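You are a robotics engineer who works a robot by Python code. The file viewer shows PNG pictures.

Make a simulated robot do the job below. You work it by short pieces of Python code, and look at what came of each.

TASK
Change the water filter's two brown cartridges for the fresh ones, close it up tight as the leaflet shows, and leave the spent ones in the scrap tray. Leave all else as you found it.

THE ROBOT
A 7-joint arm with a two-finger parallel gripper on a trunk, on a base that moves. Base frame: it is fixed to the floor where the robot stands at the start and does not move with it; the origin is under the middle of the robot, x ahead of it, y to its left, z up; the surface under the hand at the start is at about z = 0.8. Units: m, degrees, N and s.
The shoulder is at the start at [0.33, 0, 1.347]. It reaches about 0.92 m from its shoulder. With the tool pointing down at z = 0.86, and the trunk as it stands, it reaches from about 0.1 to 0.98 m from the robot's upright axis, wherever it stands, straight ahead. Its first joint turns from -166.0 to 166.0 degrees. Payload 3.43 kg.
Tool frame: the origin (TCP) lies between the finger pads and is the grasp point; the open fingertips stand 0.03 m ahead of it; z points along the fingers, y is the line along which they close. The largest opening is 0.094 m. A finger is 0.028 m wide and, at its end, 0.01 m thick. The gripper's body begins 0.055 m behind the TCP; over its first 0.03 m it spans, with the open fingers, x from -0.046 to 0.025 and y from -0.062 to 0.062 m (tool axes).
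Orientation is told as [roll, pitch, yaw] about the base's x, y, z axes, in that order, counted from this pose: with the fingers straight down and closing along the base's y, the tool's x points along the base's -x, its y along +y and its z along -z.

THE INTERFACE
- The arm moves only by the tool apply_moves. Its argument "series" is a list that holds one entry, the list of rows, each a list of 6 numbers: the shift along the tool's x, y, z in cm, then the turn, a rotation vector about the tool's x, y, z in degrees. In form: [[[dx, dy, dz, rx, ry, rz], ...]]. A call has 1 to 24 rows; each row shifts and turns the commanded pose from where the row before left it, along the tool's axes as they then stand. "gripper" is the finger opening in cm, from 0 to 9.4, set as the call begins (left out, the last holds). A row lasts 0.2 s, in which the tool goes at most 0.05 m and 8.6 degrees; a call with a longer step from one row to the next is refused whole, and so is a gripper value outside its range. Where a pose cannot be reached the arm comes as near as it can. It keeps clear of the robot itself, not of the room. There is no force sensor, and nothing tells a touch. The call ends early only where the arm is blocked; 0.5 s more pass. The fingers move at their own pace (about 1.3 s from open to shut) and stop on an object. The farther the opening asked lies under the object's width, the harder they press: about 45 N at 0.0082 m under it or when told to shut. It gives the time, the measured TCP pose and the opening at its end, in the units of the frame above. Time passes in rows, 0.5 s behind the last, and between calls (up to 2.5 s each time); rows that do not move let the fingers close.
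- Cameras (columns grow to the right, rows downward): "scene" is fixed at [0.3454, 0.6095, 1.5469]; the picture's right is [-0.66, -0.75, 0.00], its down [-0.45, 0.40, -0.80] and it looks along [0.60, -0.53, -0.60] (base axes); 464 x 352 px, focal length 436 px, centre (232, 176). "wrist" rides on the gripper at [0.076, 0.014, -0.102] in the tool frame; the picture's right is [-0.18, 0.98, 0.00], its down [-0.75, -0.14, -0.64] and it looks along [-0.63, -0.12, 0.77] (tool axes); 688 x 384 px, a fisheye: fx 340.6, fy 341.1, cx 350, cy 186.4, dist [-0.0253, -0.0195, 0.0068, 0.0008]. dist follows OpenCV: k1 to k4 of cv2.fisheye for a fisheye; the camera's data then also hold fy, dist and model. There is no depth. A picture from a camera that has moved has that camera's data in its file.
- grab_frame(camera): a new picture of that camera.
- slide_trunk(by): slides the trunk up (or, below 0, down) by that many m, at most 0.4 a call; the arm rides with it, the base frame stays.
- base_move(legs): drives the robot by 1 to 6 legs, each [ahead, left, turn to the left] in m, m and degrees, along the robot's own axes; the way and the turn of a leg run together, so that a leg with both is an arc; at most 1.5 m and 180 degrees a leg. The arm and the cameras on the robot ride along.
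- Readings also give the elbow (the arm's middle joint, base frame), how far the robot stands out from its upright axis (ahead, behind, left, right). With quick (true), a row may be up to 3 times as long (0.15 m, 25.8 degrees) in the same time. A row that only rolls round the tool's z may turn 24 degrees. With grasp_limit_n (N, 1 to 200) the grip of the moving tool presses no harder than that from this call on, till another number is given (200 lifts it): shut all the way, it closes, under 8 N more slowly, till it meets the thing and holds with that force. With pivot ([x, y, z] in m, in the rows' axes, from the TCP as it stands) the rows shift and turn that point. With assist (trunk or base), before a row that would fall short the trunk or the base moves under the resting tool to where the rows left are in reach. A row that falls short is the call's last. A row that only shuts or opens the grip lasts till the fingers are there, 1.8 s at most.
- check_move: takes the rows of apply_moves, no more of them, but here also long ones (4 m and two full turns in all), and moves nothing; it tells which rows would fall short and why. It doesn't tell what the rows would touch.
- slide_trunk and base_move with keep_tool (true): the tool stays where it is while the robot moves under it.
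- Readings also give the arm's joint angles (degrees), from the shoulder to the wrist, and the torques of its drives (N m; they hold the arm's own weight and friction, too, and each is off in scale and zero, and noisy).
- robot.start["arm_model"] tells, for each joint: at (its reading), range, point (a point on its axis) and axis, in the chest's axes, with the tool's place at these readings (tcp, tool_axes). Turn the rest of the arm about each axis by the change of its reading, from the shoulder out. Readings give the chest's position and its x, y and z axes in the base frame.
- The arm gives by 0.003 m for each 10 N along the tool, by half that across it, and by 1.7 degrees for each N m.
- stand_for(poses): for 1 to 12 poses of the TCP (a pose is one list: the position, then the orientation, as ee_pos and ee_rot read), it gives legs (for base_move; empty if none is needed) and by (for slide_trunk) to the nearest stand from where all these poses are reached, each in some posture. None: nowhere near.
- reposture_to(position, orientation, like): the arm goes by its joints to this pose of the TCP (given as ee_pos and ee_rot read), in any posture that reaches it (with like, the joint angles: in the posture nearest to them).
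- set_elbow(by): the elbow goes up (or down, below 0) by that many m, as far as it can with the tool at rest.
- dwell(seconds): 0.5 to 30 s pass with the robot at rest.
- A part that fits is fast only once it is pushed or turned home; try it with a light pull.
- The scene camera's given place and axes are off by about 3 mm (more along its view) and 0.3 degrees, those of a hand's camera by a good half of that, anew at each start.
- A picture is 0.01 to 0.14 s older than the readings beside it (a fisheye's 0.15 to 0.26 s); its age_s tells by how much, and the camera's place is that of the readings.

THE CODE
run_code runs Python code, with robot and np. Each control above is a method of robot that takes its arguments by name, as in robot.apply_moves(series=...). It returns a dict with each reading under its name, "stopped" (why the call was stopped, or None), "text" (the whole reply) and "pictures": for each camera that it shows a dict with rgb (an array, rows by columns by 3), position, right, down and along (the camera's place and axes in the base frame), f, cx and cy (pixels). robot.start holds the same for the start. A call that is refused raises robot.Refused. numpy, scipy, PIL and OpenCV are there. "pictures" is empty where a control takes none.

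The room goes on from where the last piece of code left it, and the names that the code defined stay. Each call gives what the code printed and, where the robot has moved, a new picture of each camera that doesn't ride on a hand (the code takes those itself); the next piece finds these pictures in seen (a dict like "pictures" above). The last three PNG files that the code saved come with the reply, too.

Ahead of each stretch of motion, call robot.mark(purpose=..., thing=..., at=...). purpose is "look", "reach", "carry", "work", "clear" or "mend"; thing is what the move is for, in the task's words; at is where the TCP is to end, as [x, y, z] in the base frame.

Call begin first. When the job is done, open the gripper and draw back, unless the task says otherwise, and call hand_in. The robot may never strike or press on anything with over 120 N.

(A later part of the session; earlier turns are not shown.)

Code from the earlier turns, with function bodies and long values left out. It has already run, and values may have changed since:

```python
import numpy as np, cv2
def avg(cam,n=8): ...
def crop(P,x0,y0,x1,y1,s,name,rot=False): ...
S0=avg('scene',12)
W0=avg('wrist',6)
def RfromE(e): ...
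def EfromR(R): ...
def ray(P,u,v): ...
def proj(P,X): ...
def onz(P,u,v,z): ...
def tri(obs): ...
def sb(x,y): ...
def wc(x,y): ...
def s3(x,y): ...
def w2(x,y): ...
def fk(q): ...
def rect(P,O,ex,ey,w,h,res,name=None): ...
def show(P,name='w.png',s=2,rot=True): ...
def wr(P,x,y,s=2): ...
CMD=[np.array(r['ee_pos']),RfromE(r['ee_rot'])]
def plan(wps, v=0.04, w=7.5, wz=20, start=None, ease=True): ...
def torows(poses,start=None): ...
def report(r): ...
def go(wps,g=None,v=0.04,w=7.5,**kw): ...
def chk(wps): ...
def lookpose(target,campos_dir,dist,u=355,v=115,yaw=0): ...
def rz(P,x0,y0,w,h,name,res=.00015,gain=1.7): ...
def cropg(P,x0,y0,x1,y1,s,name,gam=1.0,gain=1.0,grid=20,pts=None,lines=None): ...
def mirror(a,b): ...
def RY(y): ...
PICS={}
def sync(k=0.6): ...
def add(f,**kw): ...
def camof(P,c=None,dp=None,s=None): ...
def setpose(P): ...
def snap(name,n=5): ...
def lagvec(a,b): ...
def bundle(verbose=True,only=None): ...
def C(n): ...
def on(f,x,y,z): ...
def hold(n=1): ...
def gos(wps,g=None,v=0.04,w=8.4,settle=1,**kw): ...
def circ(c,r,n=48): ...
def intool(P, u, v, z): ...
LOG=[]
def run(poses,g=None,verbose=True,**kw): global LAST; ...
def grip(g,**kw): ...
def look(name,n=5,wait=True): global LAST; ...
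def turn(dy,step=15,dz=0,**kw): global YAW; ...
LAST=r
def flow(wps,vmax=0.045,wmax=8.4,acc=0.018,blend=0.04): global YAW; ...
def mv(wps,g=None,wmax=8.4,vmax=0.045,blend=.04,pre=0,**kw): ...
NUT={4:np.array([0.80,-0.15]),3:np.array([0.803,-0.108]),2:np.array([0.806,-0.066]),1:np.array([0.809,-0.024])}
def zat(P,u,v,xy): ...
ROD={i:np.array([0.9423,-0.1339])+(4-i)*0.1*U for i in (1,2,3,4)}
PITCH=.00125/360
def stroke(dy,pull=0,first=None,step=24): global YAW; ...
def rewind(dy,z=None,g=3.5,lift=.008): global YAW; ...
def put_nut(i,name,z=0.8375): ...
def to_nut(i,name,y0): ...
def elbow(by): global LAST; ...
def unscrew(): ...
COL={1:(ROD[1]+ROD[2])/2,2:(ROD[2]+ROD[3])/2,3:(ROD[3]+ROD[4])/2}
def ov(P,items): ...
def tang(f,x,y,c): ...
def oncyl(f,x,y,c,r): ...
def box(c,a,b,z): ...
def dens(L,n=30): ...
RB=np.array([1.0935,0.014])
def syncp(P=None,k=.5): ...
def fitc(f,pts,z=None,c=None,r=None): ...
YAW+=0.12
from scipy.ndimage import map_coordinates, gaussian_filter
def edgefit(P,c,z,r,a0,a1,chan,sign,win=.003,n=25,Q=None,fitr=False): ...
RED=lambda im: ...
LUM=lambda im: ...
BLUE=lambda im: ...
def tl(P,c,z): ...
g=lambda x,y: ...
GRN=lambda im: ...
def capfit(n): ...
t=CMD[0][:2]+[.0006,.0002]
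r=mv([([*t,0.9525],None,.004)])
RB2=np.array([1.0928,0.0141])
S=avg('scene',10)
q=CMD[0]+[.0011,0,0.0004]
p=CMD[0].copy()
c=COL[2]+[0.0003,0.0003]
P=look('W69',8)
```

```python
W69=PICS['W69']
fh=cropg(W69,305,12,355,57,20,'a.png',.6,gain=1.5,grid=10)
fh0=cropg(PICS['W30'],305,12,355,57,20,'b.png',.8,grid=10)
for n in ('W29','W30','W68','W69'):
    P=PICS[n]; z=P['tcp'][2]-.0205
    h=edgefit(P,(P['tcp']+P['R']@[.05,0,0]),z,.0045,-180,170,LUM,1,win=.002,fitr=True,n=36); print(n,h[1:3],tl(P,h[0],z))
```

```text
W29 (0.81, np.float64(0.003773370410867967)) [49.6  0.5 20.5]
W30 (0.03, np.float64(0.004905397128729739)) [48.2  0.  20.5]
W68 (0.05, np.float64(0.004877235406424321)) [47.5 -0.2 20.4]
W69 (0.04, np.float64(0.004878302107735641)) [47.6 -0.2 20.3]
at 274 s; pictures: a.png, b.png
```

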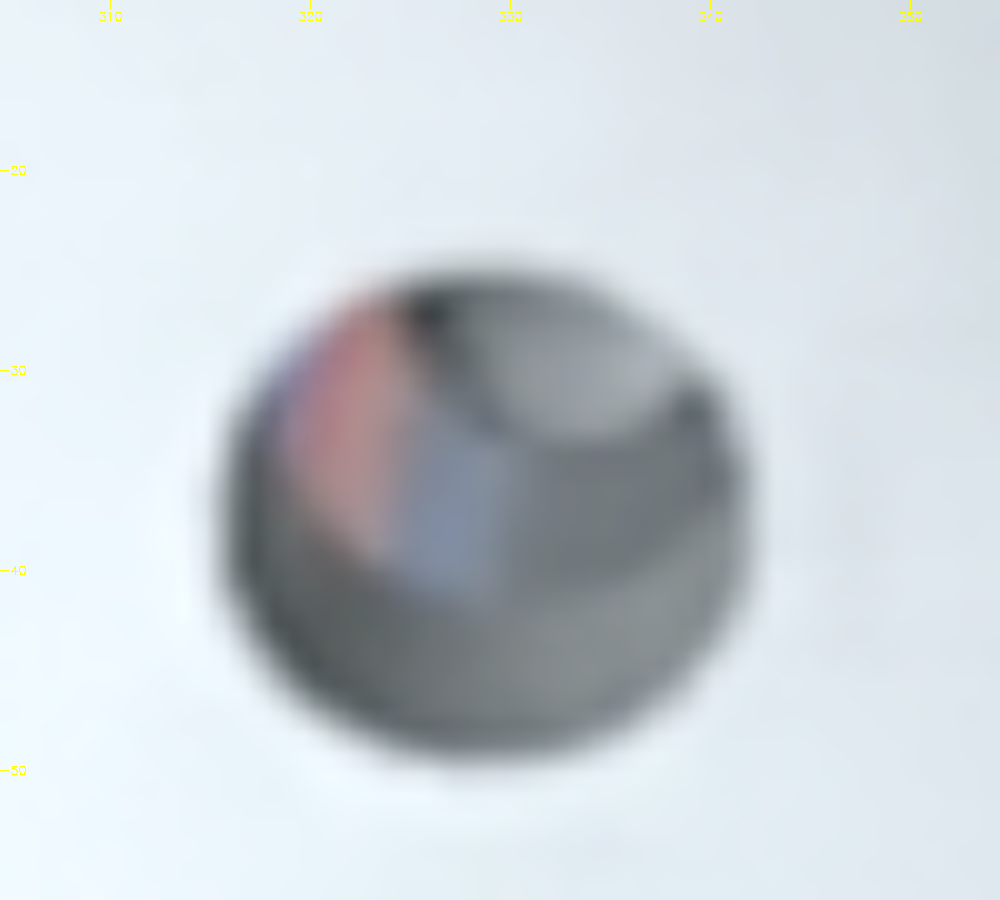

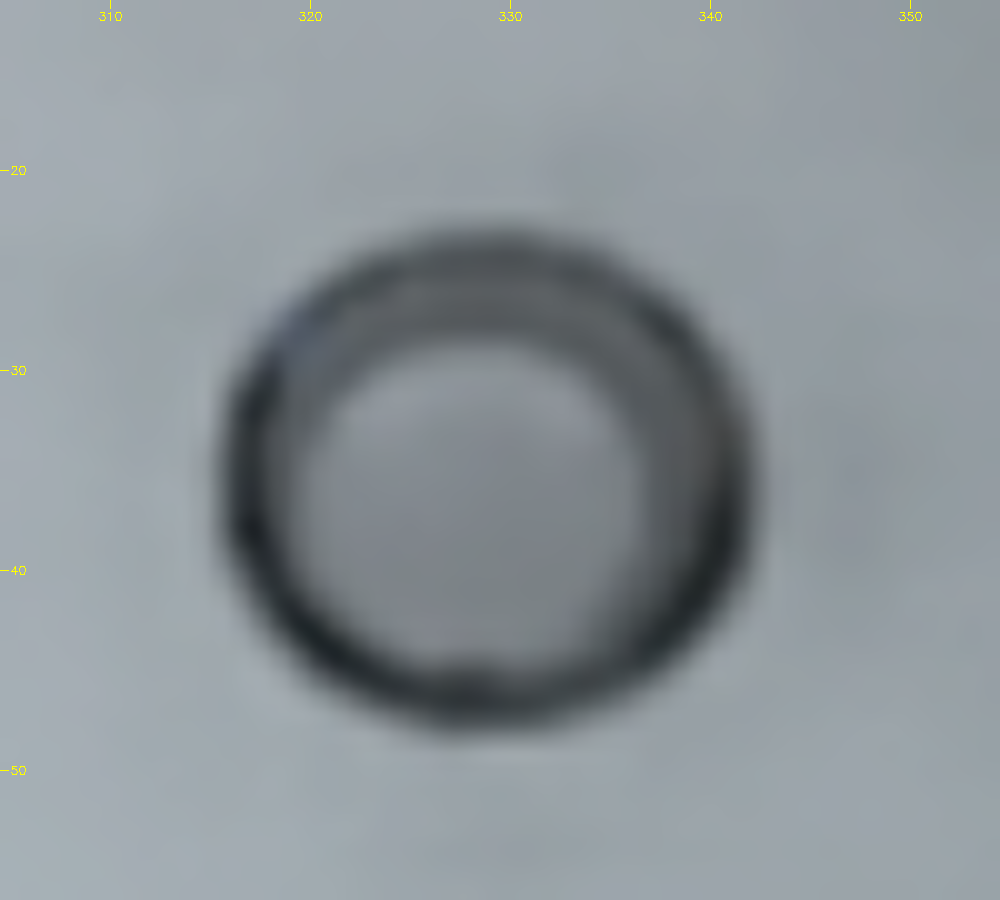

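```python
T0=camof(dict(W0,tcp=np.zeros(3),R=RY(0),name='x'),dp=np.zeros(6))
def tz(u,v,zt): 
    X=onz(T0,u,v,-zt); return (np.array([-X[0],X[1]])*1000).round(2)
print('then',tz(328,37,.016),'now',tz(333.3,27.0,.037),tz(333.3,27.0,.036))
# bar edges in tool axes
def baredges(P):
    im=gaussian_filter(P['rgb'].astype(float).mean(2),.6); out=[]
    for sy in (-1,1):
        pts=[]
        for x in np.linspace(.022,.058,14):
            ys=sy*(.025+np.linspace(-.002,.002,41)); uv=proj(T0,np.c_[np.full(41,-x),ys,np.full(41,-.0205)])
            v=map_coordinates(im,[uv[:,1],uv[:,0]],order=3,mode='nearest'); pts.append((x,ys[np.argmax(np.abs(np.gradient(v))[2:-2])+2]))
        pts=np.array(pts); k=np.polyfit(pts[:,0],pts[:,1],1); out.append((round(np.degrees(k[0]),2),round(np.polyval(k,.04)*1000,2)))
    return out
for n in ('W28','W29','W30','W69'): print(n,baredges(PICS[n]),EfromR(PICS[n]['R']))
print([ (l[0][2].round(3),EfromR(l[3]).round(2)) for l in LOG[-4:]])
```

```text
then [48.88  0.08] now [47.6  0.8] [47.82  0.89]
W28 [(np.float64(0.62), np.float64(-24.21)), (np.float64(0.65), np.float64(24.91))] [ -0.1483  -0.0712 -94.0829]
W29 [(np.float64(0.5), np.float64(-24.84)), (np.float64(0.49), np.float64(24.87))] [ -0.169   -0.0368 -94.1309]
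W30 [(np.float64(0.38), np.float64(-24.84)), (np.float64(0.5), np.float64(24.88))] [ -0.2182  -0.0483 -94.0829]
W69 [(np.float64(0.32), np.float64(-25.17)), (np.float64(0.4), np.float64(24.85))] [ -0.2631  -0.224  -94.2085]
[(np.float64(0.949), array([ -0.4,   0. , -94.3])), (np.float64(0.844), array([ -0.4,   0. , -94.3])), (np.float64(0.843), array([ -0.4,   0. , -94.3])), (np.float64(1.027), array([ -0.4,   0. , -94.3]))]
at 274 s; pictures: none, as the robot has not moved
```

```python
CMD[0]=CMD[0]+[.0003,.0014,.0005]
t=CMD[0][:2]+[.001,-.0003]
r=mv([([*t,1.025],None,.003),([*t,1.016],None,.003)])
P=look('W70'); f=cropg(P,220,0,480,250,3,'a.png',.7)
```

```text
t 274.8 pos [0.9556, 0.0149, 1.016] rot [-0.3, -0.2, -94.3] gap 0.0492 err mm [-0.  -2.1  0. ] deg [-0.2  0.3  0.2] stop None
   q [-56.4, 71.8, 97.0, 113.4, -70.9, -91.1, 36.3] tq [-0.58, 17.93, -9.9, 4.28, -1.02, 0.03, -0.1]
   rows 4 elbow [0.807, 0.3118, 1.2246] chest z 1.3465
W70 tcp [0.9553 0.0154 1.0163] [ -0.25  -0.25 -94.24] -cmd [-0.3 -1.6  0.3]
at 275 s; pictures: scene, a.png
```

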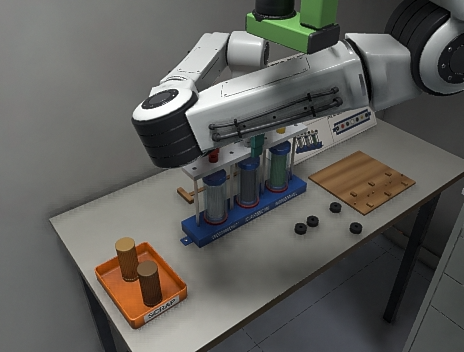

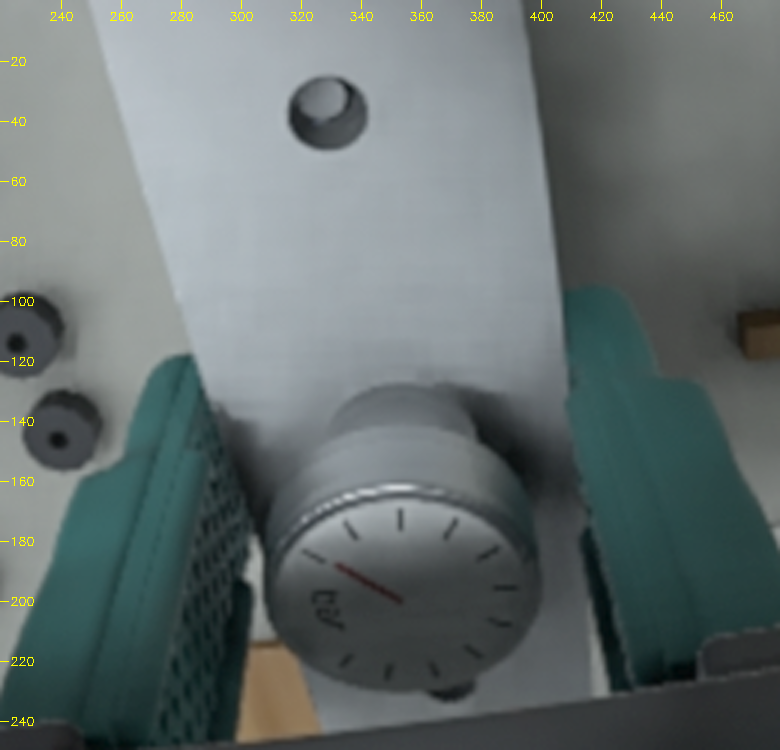

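```python
t=t+[-.0005,0]
r=mv([([*t,0.9915],None,.005)])
P=look('W71'); f=cropg(P,220,0,480,250,3,'a.png',.7)
S=avg('scene',10); S['name']='S'; cropg(S,175,115,315,250,7,'b.png',.8); cropg(S0,175,115,315,250,7,'c.png',.8)
```

```text
t 276.7 pos [0.9538, 0.0176, 0.9925] rot [-0.1, -0.1, -94.4] gap 0.0492 err mm [-1.3  0.6  1. ] deg [-0.1  0.1  0.1] stop None
   q [-56.8, 70.4, 99.7, 112.2, -68.4, -88.8, 37.1] tq [-0.65, 17.91, -8.44, 4.21, -0.96, -0.44, -0.15]
   rows 5 elbow [0.8011, 0.3117, 1.2159] chest z 1.3484
W71 tcp [0.9546 0.0171 0.9934] [ -0.03  -0.24 -94.26] -cmd [-0.5  0.1  1.9]
at 277 s; pictures: scene, a.png, b.png, c.png
```

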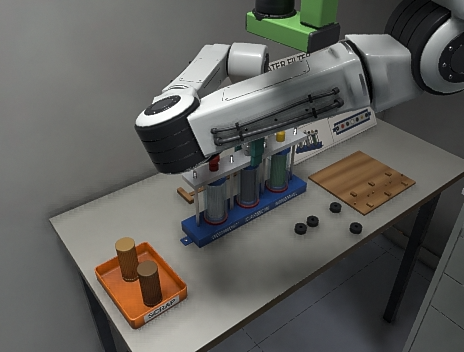

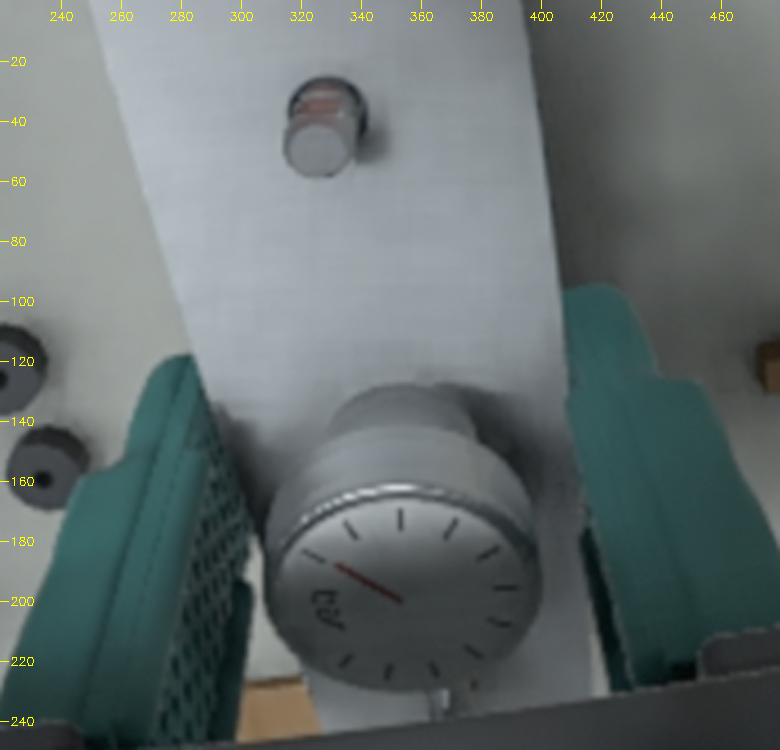

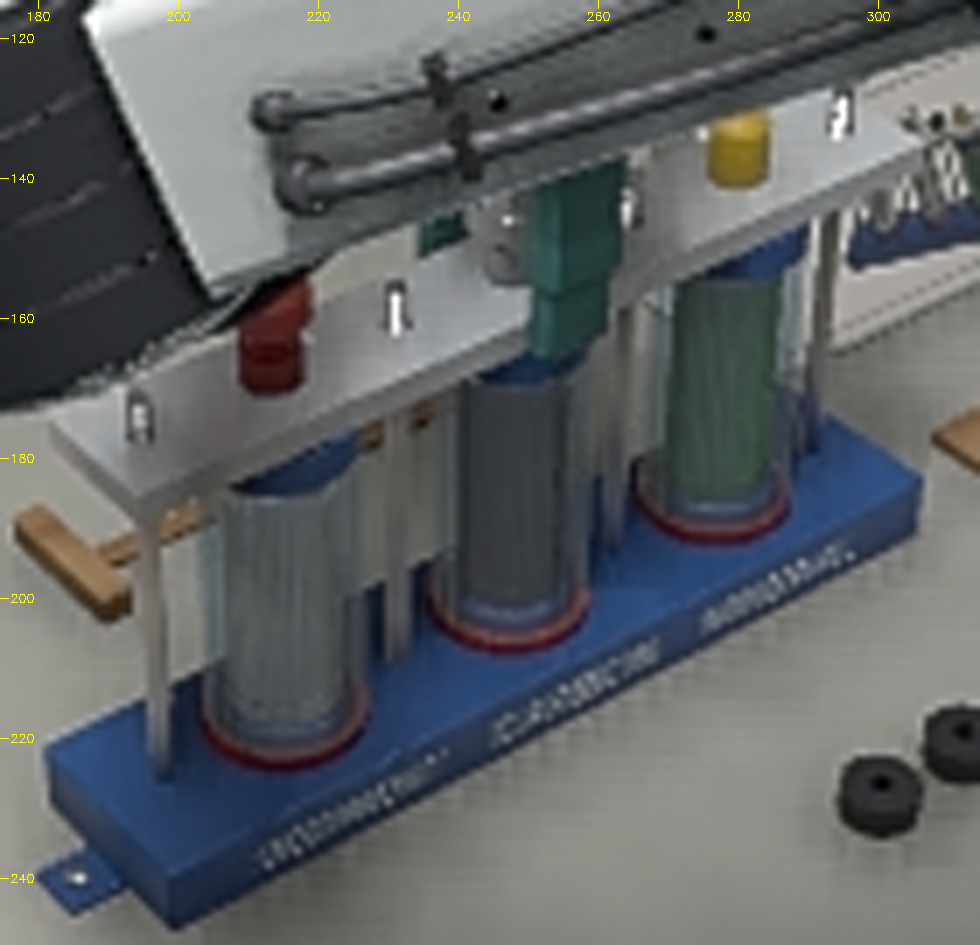

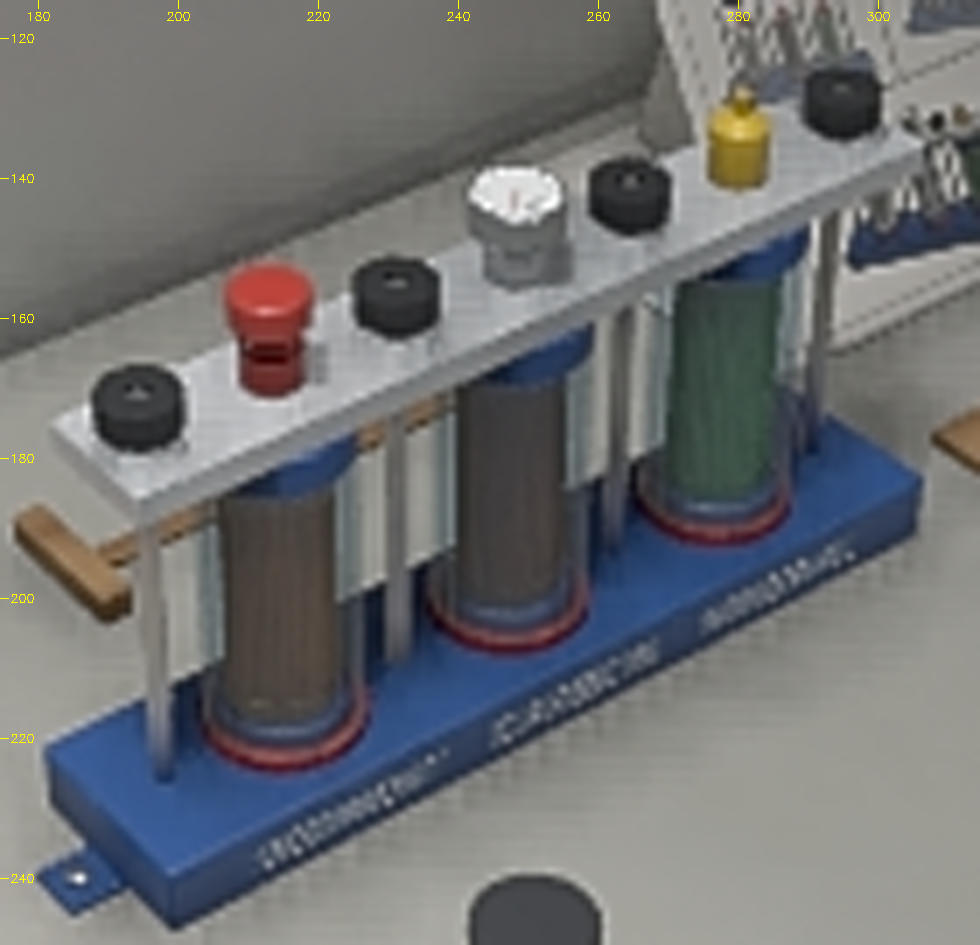

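```python
robot.mark(purpose='clear',thing='top bar of the water filter',at=[*t,1.05])
grip(6.4)
syncp(None,.5)
S=avg('scene',6); S['name']='S'; cropg(S,280,185,380,250,8,'c.png',.8,lines=ov(S,[(NUT[i],.8175,.0146) for i in (1,2,3,4)]))
p=CMD[0].copy(); s=NUT[2]+[.0005,.0003]
robot.mark(purpose='reach',thing='inner left nut',at=[*s,0.8365])
mv([([p[0],p[1],1.055],None),([0.85,-0.04,1.05],None)],blend=.03) if False else None
ps=flow([([p[0],p[1],1.06],None),([0.85,-0.04,1.05],None),([*s,0.95],None),([*s,0.87],None),([*s,0.8365],None,.015)],blend=.03)
run(ps[:4]); r=run(ps[4:],g=4.2); print(r['elbow'])
P=look('W72'); f=cropg(P,270,60,450,240,4,'a.png',.6)
```

```text
t 277.9 pos [0.9539, 0.0176, 0.992] rot [-0.2, 0.0, -94.3] gap 0.0644 err mm [-1.2  0.6  0.5] deg [0.  0.2 0.2] stop None
   q [-56.8, 70.4, 99.7, 112.1, -68.4, -88.9, 37.1] tq [-0.43, 16.05, -7.65, 4.28, -0.86, -0.17, -0.07]
t 279.2 pos [0.873, -0.0274, 1.0529] rot [0.1, -0.1, -94.2] gap 0.0645 err mm [-0.3 -0.2  0.8] deg [-0.1 -0.1  0.3] stop None
   q [-52.9, 72.2, 96.0, 129.4, -72.4, -96.6, 18.0] tq [-0.71, 15.44, -7.83, 3.65, -1.0, -0.09, 0.02]
t 281.1 pos [0.8053, -0.0661, 0.8363] rot [-0.1, 0.0, -94.4] gap 0.0423 err mm [-1.2 -0.4 -0.2] deg [0.  0.1 0.1] stop None
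   q [-52.0, 56.4, 124.8, 117.0, -44.0, -80.2, 14.4] tq [-0.32, 12.5, -6.01, 6.34, -0.79, -0.1, -0.09]
[0.7866, 0.2534, 1.1253]
W72 tcp [ 0.8053 -0.0665  0.8371] [  0.04  -0.09 -94.32] -cmd [-1.2 -0.8  0.6]
at 282 s; pictures: scene, c.png, a.png
```

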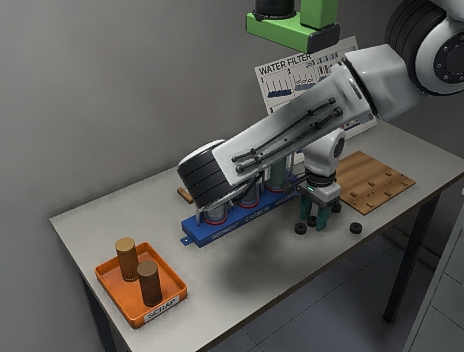

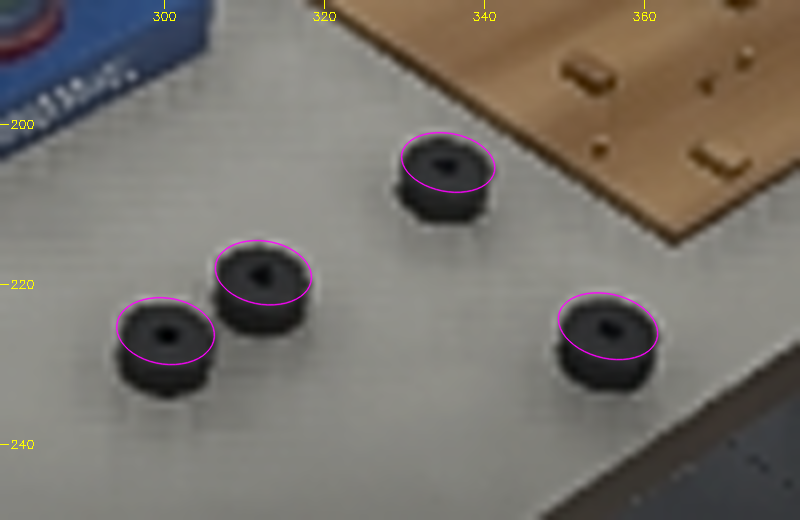

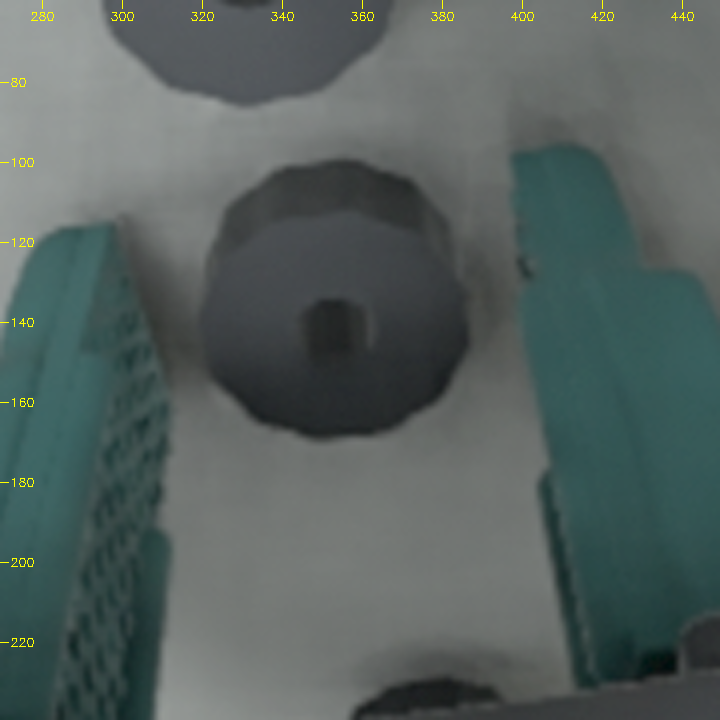

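```python
def holefit(P,zt=.019):
    z=P['tcp'][2]-zt
    h=edgefit(P,P['tcp'],z,.0146,125,235,LUM,1,win=.0025,n=23); return h
def carry_nut(i,name,y1):
    robot.mark(purpose='carry',thing=name,at=[*ROD[i],1.014])
    grip(0); p=CMD[0].copy()
    mv([([p[0],p[1],0.93],None),([0.84,(p[1]+ROD[i][1])/2,1.075],(YAW+y1)/2+10),([*ROD[i],1.075],y1),([*ROD[i],1.060],None,.012)],wmax=22,blend=.035)
syncp(PICS['W72'],.6)
carry_nut(2,'inner left nut',104)
P=look('W73'); f=cropg(P,290,40,420,190,6,'a.png',.6,lines=ov(P,[(ROD[2],.9905,.003),(P['tcp'][:2],P['tcp'][2]-.019,.0146),(P['tcp'][:2],P['tcp'][2]-.019,.0043)]))
```

```text
t 282.5 pos [0.8049, -0.0675, 0.8373] rot [-0.1, 0.0, -94.4] gap 0.0268 err mm [-0.9 -1.4  0.6] deg [0.  0.1 0.1] stop None
   q [-52.1, 56.5, 124.8, 117.2, -44.1, -80.2, 14.4] tq [-1.21, 12.55, -6.24, 7.06, -0.92, -0.05, -0.08]
t 285.6 pos [0.9585, 0.0653, 1.061] rot [0.1, 0.2, 104.1] gap 0.0268 err mm [ 0.6 -0.2  1. ] deg [-0.2  0.   0.1] stop None
   q [-63.2, 71.7, 89.7, 115.2, -73.7, -97.8, -155.0] tq [-0.85, 17.8, -8.82, 3.23, -0.92, 0.03, -0.09]
   rows 13 elbow [0.7719, 0.3388, 1.2311] chest z 1.3467
W73 tcp [0.9592 0.0642 1.0602] [  0.11   0.12 104.31] -cmd [ 1.3 -1.3  0.2]
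at 286 s; pictures: scene, a.png
```

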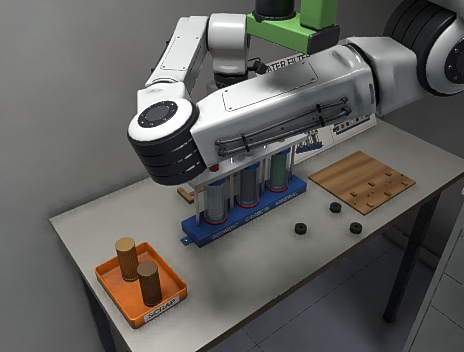

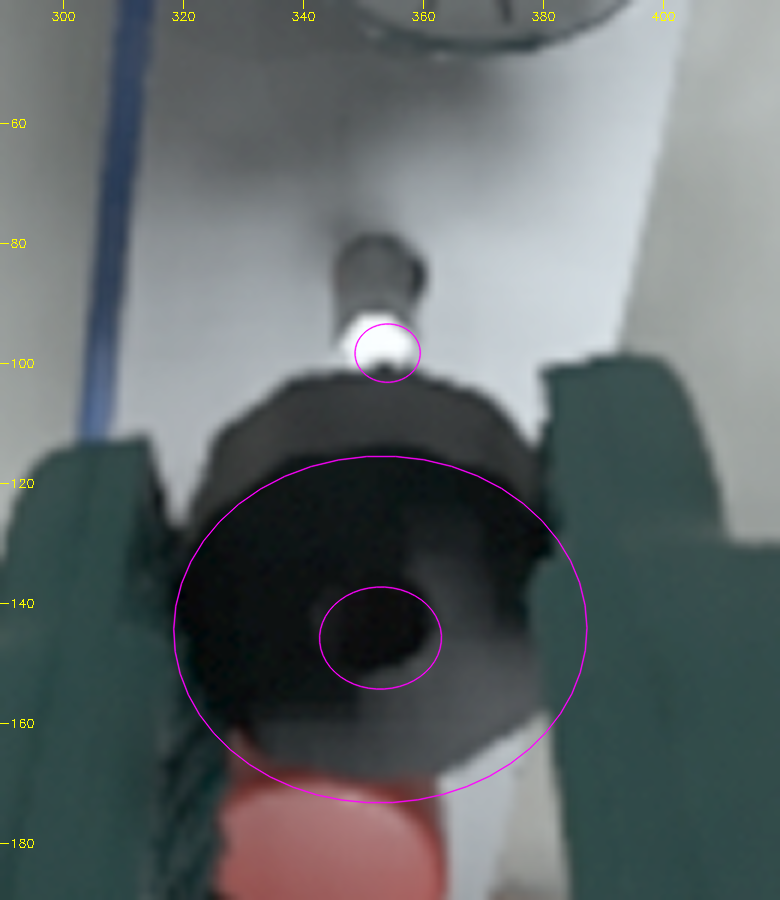

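```python
a=tz(352.2,97.1,.070); b=tz(351.8,143.0,.0197); print(a,b)
d=(CMD[1]@np.r_[(a-b)/1000,0])[:2]; print(d*1000)
CMD[0]=CMD[0]+[0,0,.0005]
t=CMD[0][:2]+d
r=mv([([*t,1.034],None,.012),([*t,1.021],None,.005)])
P=snap('W74'); f=cropg(P,290,60,420,190,4,'a.png',.6)
if r['ee_pos'][2]-1.021<.0035:
    r=mv([([*t,1.0115],None,.005)])
    P=look('W75'); f=cropg(P,290,60,420,190,4,'b.png',.6)
```

```text
[-0.92 -0.09] [ 1.08 -0.31]
[-0.6973  1.8874]
t 287.5 pos [0.9587, 0.0667, 1.0209] rot [0.0, 0.4, 104.2] gap 0.0268 err mm [ 1.5 -0.7 -0.1] deg [-0.4 -0.1  0.2] stop None
   q [-64.4, 69.0, 94.0, 113.4, -69.4, -94.5, -153.0] tq [-0.53, 17.42, -8.97, 3.81, -0.89, -0.08, -0.09]
   rows 5 elbow [0.7667, 0.3354, 1.2122] chest z 1.347
W74 tcp [0.958  0.0675 1.0203] [  0.17   0.22 104.2 ] -cmd [ 0.8  0.1 -0.7]
t 288.3 pos [0.9572, 0.0658, 1.0156] rot [0.0, 0.4, 104.0] gap 0.0268 err mm [-0.  -1.6  4.1] deg [-0.4 -0.1  0. ] stop None
   q [-64.7, 68.5, 94.5, 113.2, -68.7, -94.1, -152.6] tq [-1.82, 15.16, -4.86, 2.95, -0.11, -0.64, 0.01]
   rows 2 elbow [0.7618, 0.3312, 1.2084] chest z 1.347
W75 tcp [0.9576 0.0663 1.0155] [  0.14   0.29 104.15] -cmd [ 0.4 -1.1  4. ]
at 289 s; pictures: scene, a.png, b.png
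```

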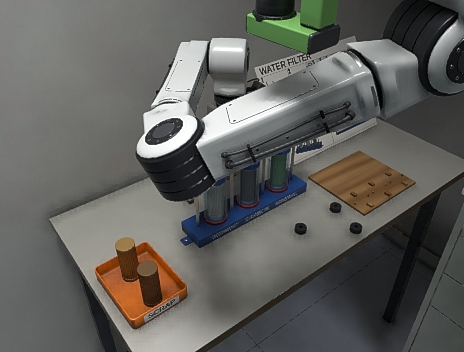

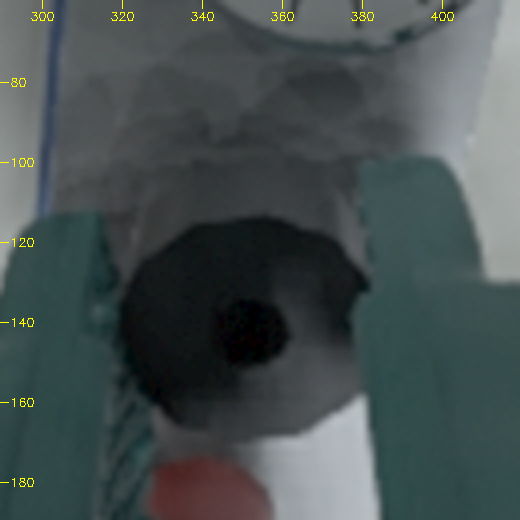

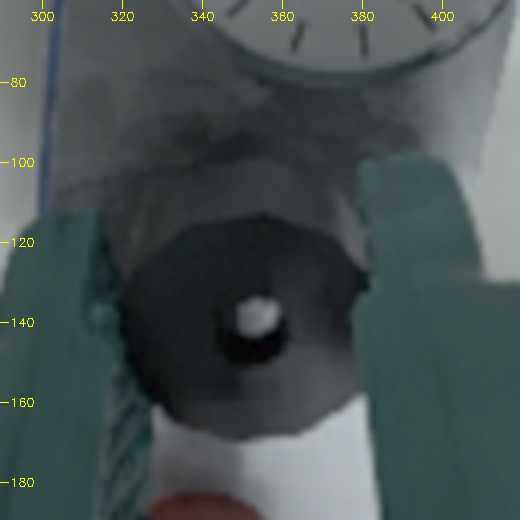

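```python
def stroke2(dy,off=(0,0),dz=0,step=24,first=None,pre=1,**kw):
    global YAW
    o=np.r_[np.array(off)/1000,0]; c=CMD[0]+CMD[1]@o; a=[]
    if first: a=[np.sign(dy)*first]
    s=a[-1] if a else 0; n=int(np.ceil(abs(dy-s)/step)); a+=list(s+(dy-s)*np.arange(1,n+1)/n)
    ps=[(c-RY(YAW+x)@o+[0,0,PITCH*x+dz*x/dy],RY(YAW+x)) for x in a]; YAW+=dy
    r=run(hold(pre)+ps,0,quick=True,**kw); return c
cax=stroke2(-328,off=(1.0,-.3),dz=.002,first=12,pre=0); print(cax)
P=look('W76'); f=cropg(P,290,60,420,190,4,'b.png',.6)
```

```text
t 292.2 pos [0.9574, 0.0664, 1.0137] rot [-0.1, 0.0, 136.4] gap 0.0268 err mm [ 0.6 -0.6  1.3] deg [ 0.1 -0.1  0.4] stop None
   q [-60.6, 83.7, 106.0, 112.7, -77.7, -77.9, 169.4] tq [-1.87, 17.78, -6.17, 3.0, -0.93, -0.55, -0.02]
[0.9578 0.0665 1.0115]
W76 tcp [0.9566 0.0652 1.0149] [ -0.13  -0.04 136.42] -cmd [-0.2 -1.8  2.5]
at 293 s; pictures: scene, b.png
```

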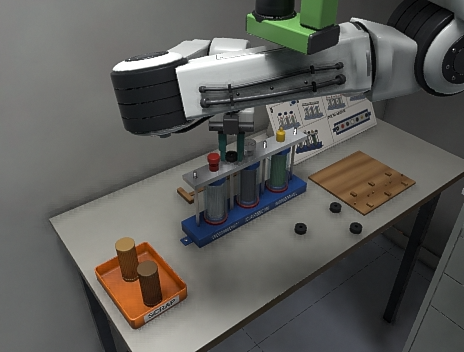

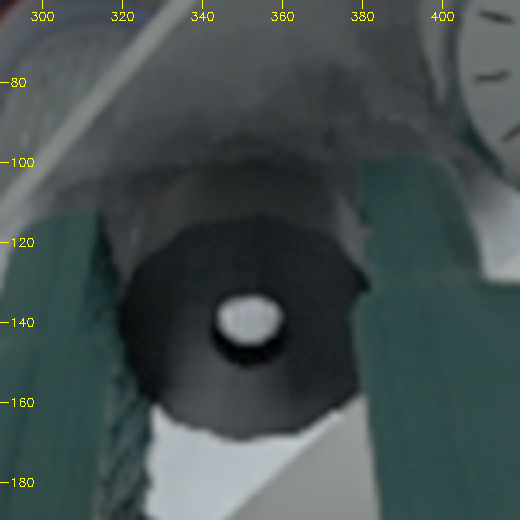

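```python
def rewind2(dy,xy,z,g=3.5,lift=.007):
    global YAW
    n=int(np.ceil(abs(dy)/24)); p=CMD[0].copy()
    zs=np.full(n,max(z,p[2])+lift); zs[0]=p[2]+lift*.7; zs[-1]=z
    ps=hold(1)+[(np.r_[xy,zs[i-1]],RY(YAW+dy*i/n)) for i in range(1,n+1)]; YAW+=dy
    return run(ps,g,quick=True)
robot.mark(purpose='work',thing='inner left nut',at=[*ROD[2],1.011])
ax=cax[:2]+[0,-.0004]
rewind2(330,ax,1.0132); stroke2(-330)
P=snap('W77'); f=cropg(P,290,60,420,190,4,'a.png',.6)
rewind2(330,ax,1.012); stroke2(-300)
P=look('W78'); f=cropg(P,290,60,420,190,4,'b.png',.6); TOT=328+330+300
```

```text
t 296.8 pos [0.9592, 0.0658, 1.0128] rot [0.2, -0.1, 106.2] gap 0.0347 err mm [ 1.4 -0.3 -0.4] deg [0.  0.2 0.2] stop None
   q [-65.2, 61.2, 89.4, 113.4, -63.6, -101.7, -151.4] tq [-0.47, 17.32, -8.25, 5.17, -0.96, -0.06, -0.04]
t 300.7 pos [0.958, 0.066, 1.0116] rot [0.1, 0.1, 135.8] gap 0.0271 err mm [ 0.2 -0.1 -0.5] deg [-0.1 -0.  -0.2] stop None
   q [-60.3, 83.9, 106.6, 112.3, -77.9, -77.2, 169.9] tq [-0.65, 18.75, -9.15, 2.71, -0.67, 0.06, -0.07]
W77 tcp [0.9573 0.0657 1.0126] [  0.13  -0.13 135.99] -cmd [-0.4 -0.4  0.6]
t 304.4 pos [0.9587, 0.0663, 1.0115] rot [0.1, 0.0, 106.1] gap 0.0351 err mm [ 0.9  0.2 -0.5] deg [-0.   0.1  0.1] stop None
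   q [-65.2, 62.0, 90.2, 113.1, -64.2, -100.5, -151.7] tq [-0.25, 16.22, -9.14, 4.71, -0.81, 0.04, 0.0]
t 308.0 pos [0.9584, 0.0658, 1.0111] rot [0.0, 0.0, 166.1] gap 0.0271 err mm [ 0.6 -0.3  0.1] deg [0.  0.  0.1] stop None
   q [-60.3, 83.8, 106.5, 112.4, -77.6, -77.3, 139.6] tq [-1.47, 17.67, -7.59, 3.2, -0.73, -0.43, 0.07]
W78 tcp [0.9576 0.0658 1.0105] [  0.05   0.07 166.22] -cmd [-0.1 -0.3 -0.5]
at 309 s; pictures: scene, a.png, b.png
```

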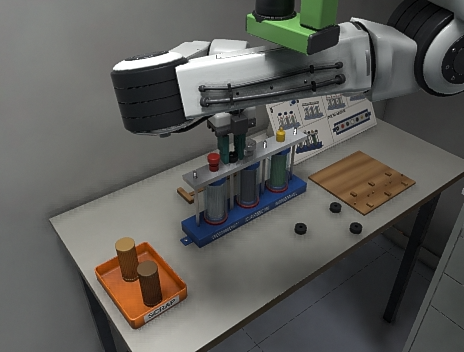

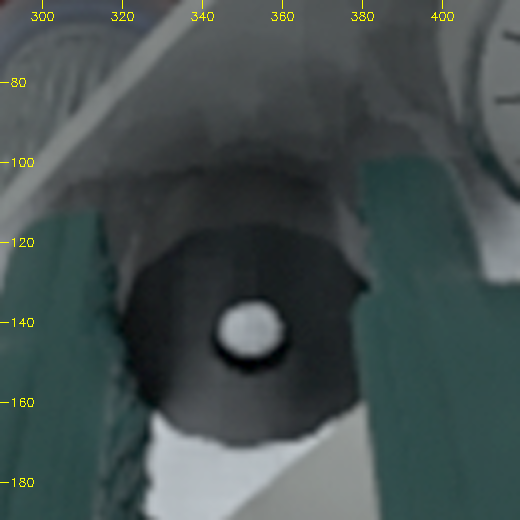

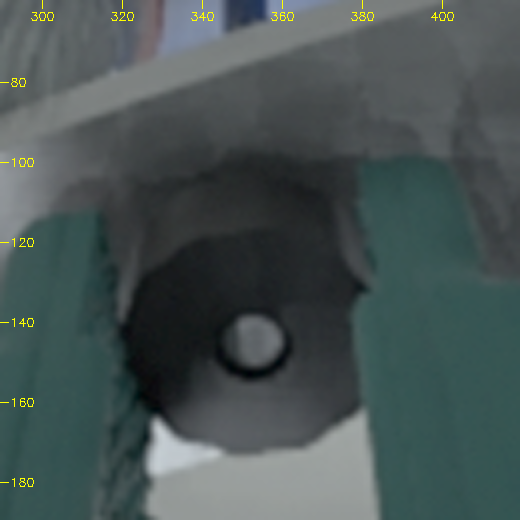

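```python
def nudge(dy):
    global YAW,TOT
    YAW+=dy; TOT-=dy
    r=run([(CMD[0].copy(),RY(YAW))],verbose=False)
    lag=(r['ee_rot'][2]-YAW+180)%360-180
    print('tot',TOT,'yaw',YAW,'lag',round(lag,2),'t7',r['joint torques'][6],'gap',r['finger_gap'],'dz',round((r['ee_pos'][2]-CMD[0][2])*1000,1),r['stopped']); return lag,r['joint torques'][6]
for k in range(2):
    lag,t7=nudge(-15)
    if t7>.3: break
if t7<=.3:
    rewind2(210,ax,1.0105); stroke2(-60,step=15); TOT+=60
    for k in range(9):
        lag,t7=nudge(-12)
        if t7>.25 or lag>.9: break
P=snap('W79'); f=cropg(P,290,60,420,190,4,'b.png',.6)
```

```text
tot 973 yaw -209.0 lag 0.1 t7 0.03 gap 0.0271 dz 0.7 None
tot 988 yaw -224.0 lag 0.0 t7 0.1 gap 0.0271 dz 0.6 None
t 312.6 pos [0.9579, 0.0657, 1.0092] rot [-0.2, 0.3, -13.9] gap 0.0349 err mm [ 0.1 -0.4 -1.3] deg [-0.1  0.3  0.1] stop None
   q [-65.0, 64.0, 92.1, 112.9, -65.5, -98.1, -32.7] tq [-1.03, 16.89, -8.7, 4.78, -1.01, -0.14, -0.06]
t 314.7 pos [0.958, 0.0654, 1.0097] rot [0.0, 0.1, -73.9] gap 0.0271 err mm [ 0.2 -0.7 -0.6] deg [0.1 0.  0.1] stop None
   q [-63.4, 72.2, 98.3, 112.6, -70.4, -89.6, 23.3] tq [-0.29, 17.84, -8.95, 3.96, -0.77, -0.11, 0.17]
tot 1060 yaw -86.0 lag 0.1 t7 0.11 gap 0.0271 dz -0.7 None
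tot 1072 yaw -98.0 lag 0.4 t7 0.15 gap 0.0271 dz -0.7 None
tot 1084 yaw -110.0 lag 0.5 t7 0.15 gap 0.0271 dz -0.7 None
tot 1096 yaw -122.0 lag 0.4 t7 0.28 gap 0.0271 dz -0.8 None
W79 tcp [0.9578 0.0658 1.0086] [   0.13    0.08 -121.47] -cmd [ 0.  -0.3 -1.7]
at 317 s; pictures: scene, b.png
```

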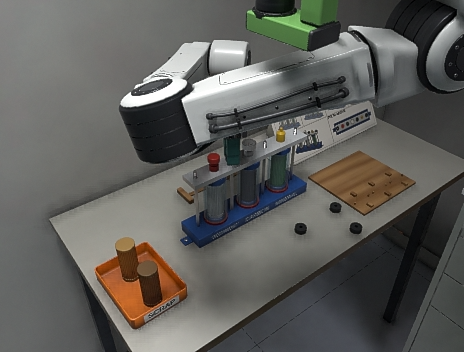

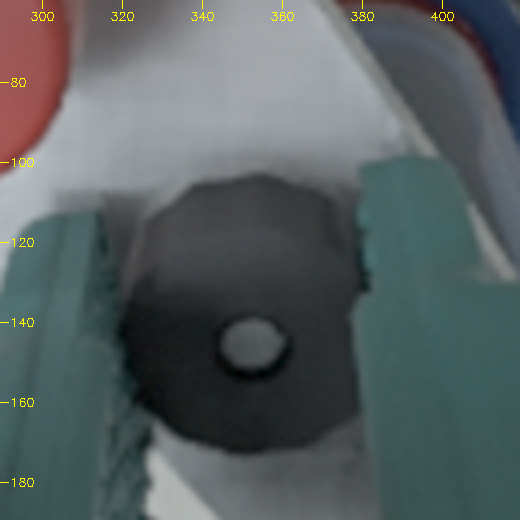

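```python
for k in range(7):
    lag,t7=nudge(-8)
    if t7>.5 or lag>1.3: break
P=look('W80'); f=cropg(P,290,60,420,190,4,'b.png',.6); print(LAST['joint torques'],LAST['ee_rot'])
```

```text
tot 1104 yaw -130.0 lag 0.4 t7 0.26 gap 0.0271 dz -0.8 None
tot 1112 yaw -138.0 lag 0.6 t7 0.27 gap 0.0271 dz -0.8 None
tot 1120 yaw -146.0 lag 0.5 t7 0.38 gap 0.0271 dz -0.8 None
tot 1128 yaw -154.0 lag 0.6 t7 0.28 gap 0.0271 dz -0.9 None
tot 1136 yaw -162.0 lag 0.5 t7 0.4 gap 0.0271 dz -0.9 None
tot 1144 yaw -170.0 lag 0.6 t7 0.24 gap 0.0271 dz -0.9 None
tot 1152 yaw -178.0 lag 1.1 t7 0.54 gap 0.0274 dz -0.7 None
W80 tcp [0.9587 0.0645 1.0108] [   0.08   -0.28 -176.84] -cmd [ 0.9 -1.6  0.5]
[-0.89, 17.98, -8.64, 2.88, -0.88, -0.17, 0.54] [0.0, 0.0, -177.0]
at 321 s; pictures: scene, b.png
```

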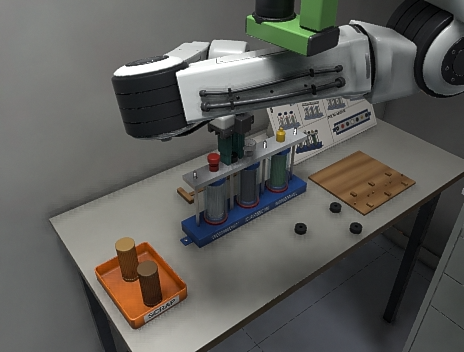

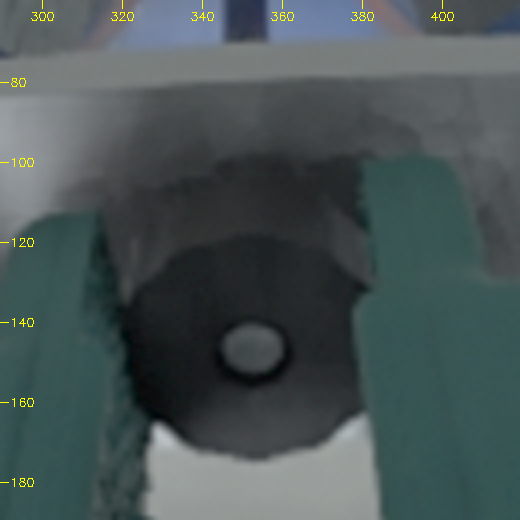

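```python
def swivel(el,tcp,ch):
    w=np.array(tcp)+[0,0,.205]; n=(w-ch)/np.linalg.norm(w-ch); up=np.array([0,0,1])-n*n[2]; up/=np.linalg.norm(up); lf=np.cross(up,n); e=np.array(el)-ch
    return np.degrees(np.arctan2(e@up,e@lf))
def elb(tcp,ch,sw):
    w=np.array(tcp)+[0,0,.205]; D=np.linalg.norm(w-ch); n=(w-ch)/D; up=np.array([0,0,1])-n*n[2]; up/=np.linalg.norm(up); lf=np.cross(up,n)
    a=(D*D+.372**2-.33**2)/(2*D); h=np.sqrt(.372**2-a*a); return ch+a*n+h*(np.cos(np.radians(sw))*lf+np.sin(np.radians(sw))*up)
ch=np.array(LAST['chest position']); sw=swivel(LAST['elbow'],CMD[0],ch); print(LAST['elbow'],ch,sw)
for el,tcp,z in [([0.8011,0.3117,1.2159],[.954,.017,.992],1.348),([0.7866,0.2534,1.1253],[.805,-.066,.836],1.348),([0.9117,0.1909,1.2952],[.942,-.134,1.017],1.3855),([0.9031,0.1232,1.1973],[.8,-.15,.835],1.3685),([0.7961,0.3387,1.3122],[.958,.065,1.021],1.374),([0.8374,0.2383,1.1775],[.806,-.066,.838],1.365)]:
    print(round(swivel(el,tcp,np.array([.581,.039,z])),1),end=' ')
print()
for s_ in (sw+5,sw,sw-10,sw-20): print(s_,elb([*NUT[3],.8365],ch,s_),elb([*NUT[4],.8365],ch,s_),elb([*NUT[1],.8365],ch,s_))
chk([([*ROD[2],1.07],RY(-178)),([0.80,-0.06,1.05],RY(-178)),([*NUT[3],.95],RY(-178)),([*NUT[3],.8365],RY(-178))])
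```

```text
[0.7934, 0.3416, 1.2918] [0.582  0.0401 1.3444] 5.0655509279274336
-9.2 -13.1 0.9 5.9 5.7 0.5 
10.065550927927433 [0.9161 0.096  1.1906] [0.9174 0.1138 1.2013] [0.8351 0.2675 1.194 ]
5.0655509279274336 [0.9052 0.1141 1.1758] [0.9063 0.1277 1.1846] [0.8169 0.2761 1.1785]
-4.9344490720725664 [0.8782 0.1463 1.1459] [0.8797 0.151  1.1508] [0.7782 0.2871 1.1472]
-14.934449072072567 [0.8446 0.1721 1.1164] [0.8479 0.1675 1.1176] [0.7377 0.2894 1.1164]
every row is in reach
at 321 s; pictures: scene
```

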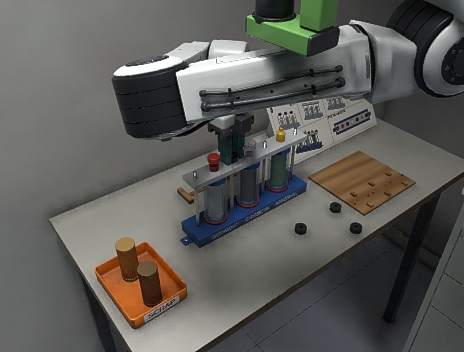

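```python
def to_table(i,name,yaw=-110,via=None):
    robot.mark(purpose='clear',thing='tightened nut',at=(CMD[0]+[0,0,.05]).tolist())
    grip(3.5); p=CMD[0].copy(); s=NUT[i]
    robot.mark(purpose='reach',thing=name,at=[*s,0.8365])
    ps=flow([([p[0],p[1],1.062],None,.025),([0.85,(p[1]+s[1])/2,1.055],(YAW+yaw)/2),([*s,0.96],yaw),([*s,0.875],None)],blend=.03,wmax=15)
    r=run(ps,quick=True); print(r['elbow'])
    r=mv([([*s,0.8365],None,.02)],g=4.3)
to_table(3,'inner right nut')
P=look('W81'); f=cropg(P,270,60,450,240,4,'a.png',.6)
```

```text
t 321.7 pos [0.9576, 0.066, 1.0095] rot [0.0, -0.1, -177.8] gap 0.0355 err mm [-0.2 -0.1 -0.8] deg [-0.   0.1  0.2] stop None
   q [-60.6, 83.1, 106.0, 112.5, -77.4, -78.1, 123.7] tq [-0.73, 19.07, -9.29, 2.74, -1.05, 0.02, -0.1]
t 324.6 pos [0.7207, -0.1254, 0.8749] rot [0.1, 0.1, -110.4] gap 0.0355 err mm [-0.3 -0.9 -0.1] deg [ 0.1 -0.1 -0.4] stop None
   q [-36.2, 54.7, 125.2, 127.3, -41.7, -88.7, 7.1] tq [-1.13, 11.29, -5.7, 7.41, -0.95, 0.0, -0.11]
[0.8331, 0.1885, 1.1155]
t 325.5 pos [0.7201, -0.125, 0.8358] rot [0.1, 0.1, -109.8] gap 0.0435 err mm [-0.9 -0.5 -0.7] deg [ 0.1 -0.1  0.2] stop None
   q [-36.4, 53.0, 128.7, 121.7, -38.8, -83.8, 8.1] tq [-0.71, 10.78, -5.47, 7.48, -0.84, -0.12, -0.11]
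   rows 3 elbow [0.8283, 0.1824, 1.1052] chest z 1.3469
W81 tcp [ 0.7206 -0.1257  0.8371] [   0.11   -0.08 -109.74] -cmd [-0.4 -1.2  0.6]
at 326 s; pictures: scene, a.png
```

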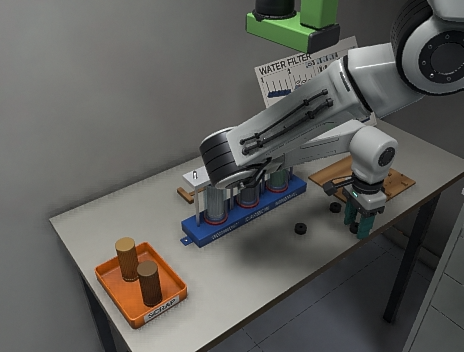

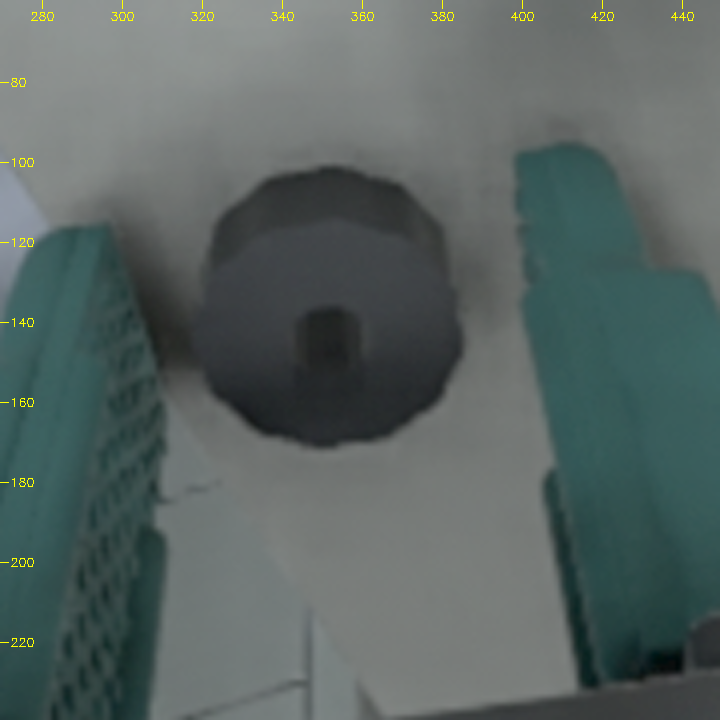

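```python
def carry_nut(i,name,y1):
    robot.mark(purpose='carry',thing=name,at=[*ROD[i],1.014])
    grip(0); p=CMD[0].copy()
    mv([([p[0],p[1],0.96],None),([(p[0]+.88)/2,(p[1]+ROD[i][1])/2,1.08],(YAW+y1)/2),([*ROD[i],1.08],y1),([*ROD[i],1.062],None,.012)],wmax=22,blend=.035)
carry_nut(3,'inner right nut',88)
P=look('W82'); f=cropg(P,290,60,420,190,7,'a.png',.5,lines=ov(P,[(ROD[3],.9905,.003)]),grid=10)
```

```text
t 327.2 pos [0.7204, -0.1249, 0.8357] rot [0.0, 0.1, -109.8] gap 0.0272 err mm [-0.6 -0.4 -0.8] deg [ 0.1 -0.   0.2] stop None
   q [-36.5, 53.1, 128.7, 121.7, -38.8, -83.7, 8.2] tq [-0.37, 10.42, -5.66, 7.15, -0.77, -0.12, -0.03]
t 330.5 pos [0.9489, -0.0348, 1.0606] rot [0.4, -0.2, 88.1] gap 0.0272 err mm [-1.2 -0.6 -1.4] deg [0.2 0.4 0.1] stop None
   q [-48.0, 71.9, 89.9, 115.3, -73.9, -98.0, -154.2] tq [-1.14, 18.01, -9.17, 3.56, -0.85, -0.09, -0.08]
   rows 14 elbow [0.8461, 0.2753, 1.2335] chest z 1.3471
W82 tcp [ 0.9498 -0.034   1.0613] [ 0.34 -0.15 88.02] -cmd [-0.3  0.2 -0.7]
at 331 s; pictures: scene, a.png
```

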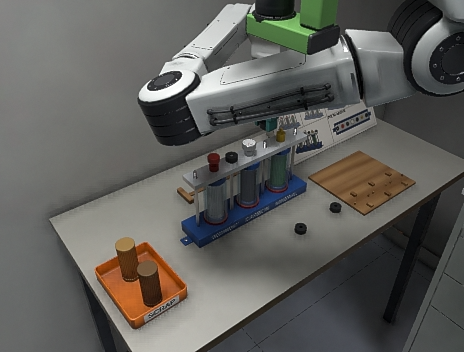

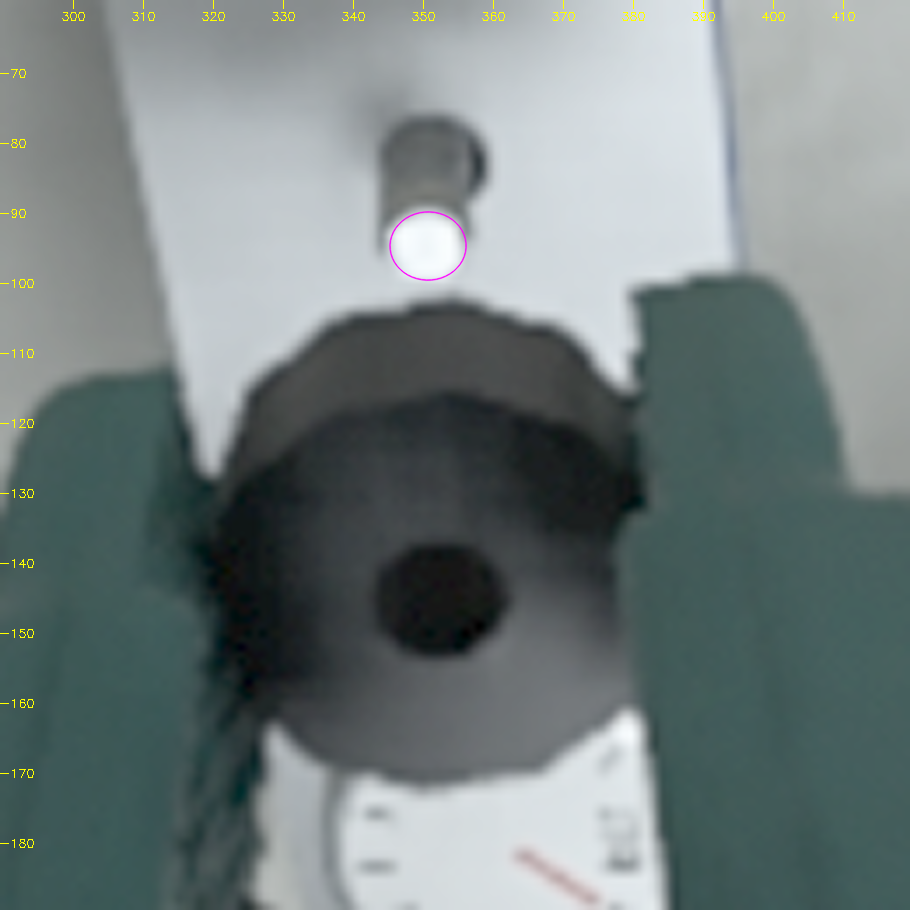

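```python
def seat_nut(rod_uv,hole_uv,zrod,ztop,name):
    a=tz(*rod_uv,zrod); b=tz(*hole_uv,ztop); d=(CMD[1]@np.r_[(a-b)/1000,0])[:2]; print(a,b,d*1000)
    t=CMD[0][:2]+d; zc=0.9955+ztop
    r=mv([([*t,zc+.019],None,.012),([*t,zc+.005],None,.005)])
    if r['ee_pos'][2]-(zc+.005)<.0035: r=mv([([*t,zc-.003],None,.005)])
    P=snap(name); cropg(P,290,60,420,190,4,'b.png',.6); return b
syncp(PICS['W82'],.7)
off=seat_nut((350.5,94.2),(352.5,145.3),.0705,.0187,'W83')
```

```text
[ 0.78 -0.72] [ 0.52 -0.12] [ 0.5906 -0.2808]
t 332.3 pos [0.9508, -0.035, 1.0198] rot [0.4, -0.2, 88.0] gap 0.0272 err mm [ 0.6 -0.4  0.6] deg [0.2 0.4 0. ] stop None
   q [-48.9, 69.0, 94.3, 113.3, -69.3, -94.7, -152.4] tq [-0.91, 17.04, -9.06, 4.09, -0.86, 0.13, 0.02]
   rows 5 elbow [0.836, 0.277, 1.2112] chest z 1.3472
t 332.8 pos [0.9519, -0.0342, 1.014] rot [0.3, -0.3, 87.8] gap 0.0272 err mm [1.7 0.4 2.8] deg [ 0.3  0.3 -0.2] stop None
   q [-48.9, 68.6, 94.8, 113.0, -68.7, -94.5, -152.2] tq [0.23, 14.68, -6.86, 2.91, 0.02, 0.76, 0.02]
   rows 2 elbow [0.8367, 0.2739, 1.2084] chest z 1.3475
W83 tcp [ 0.9498 -0.0345  1.0141] [ 0.26 -0.32 88.08] -cmd [-0.4  0.1  2.9]
at 333 s; pictures: scene, b.png
```

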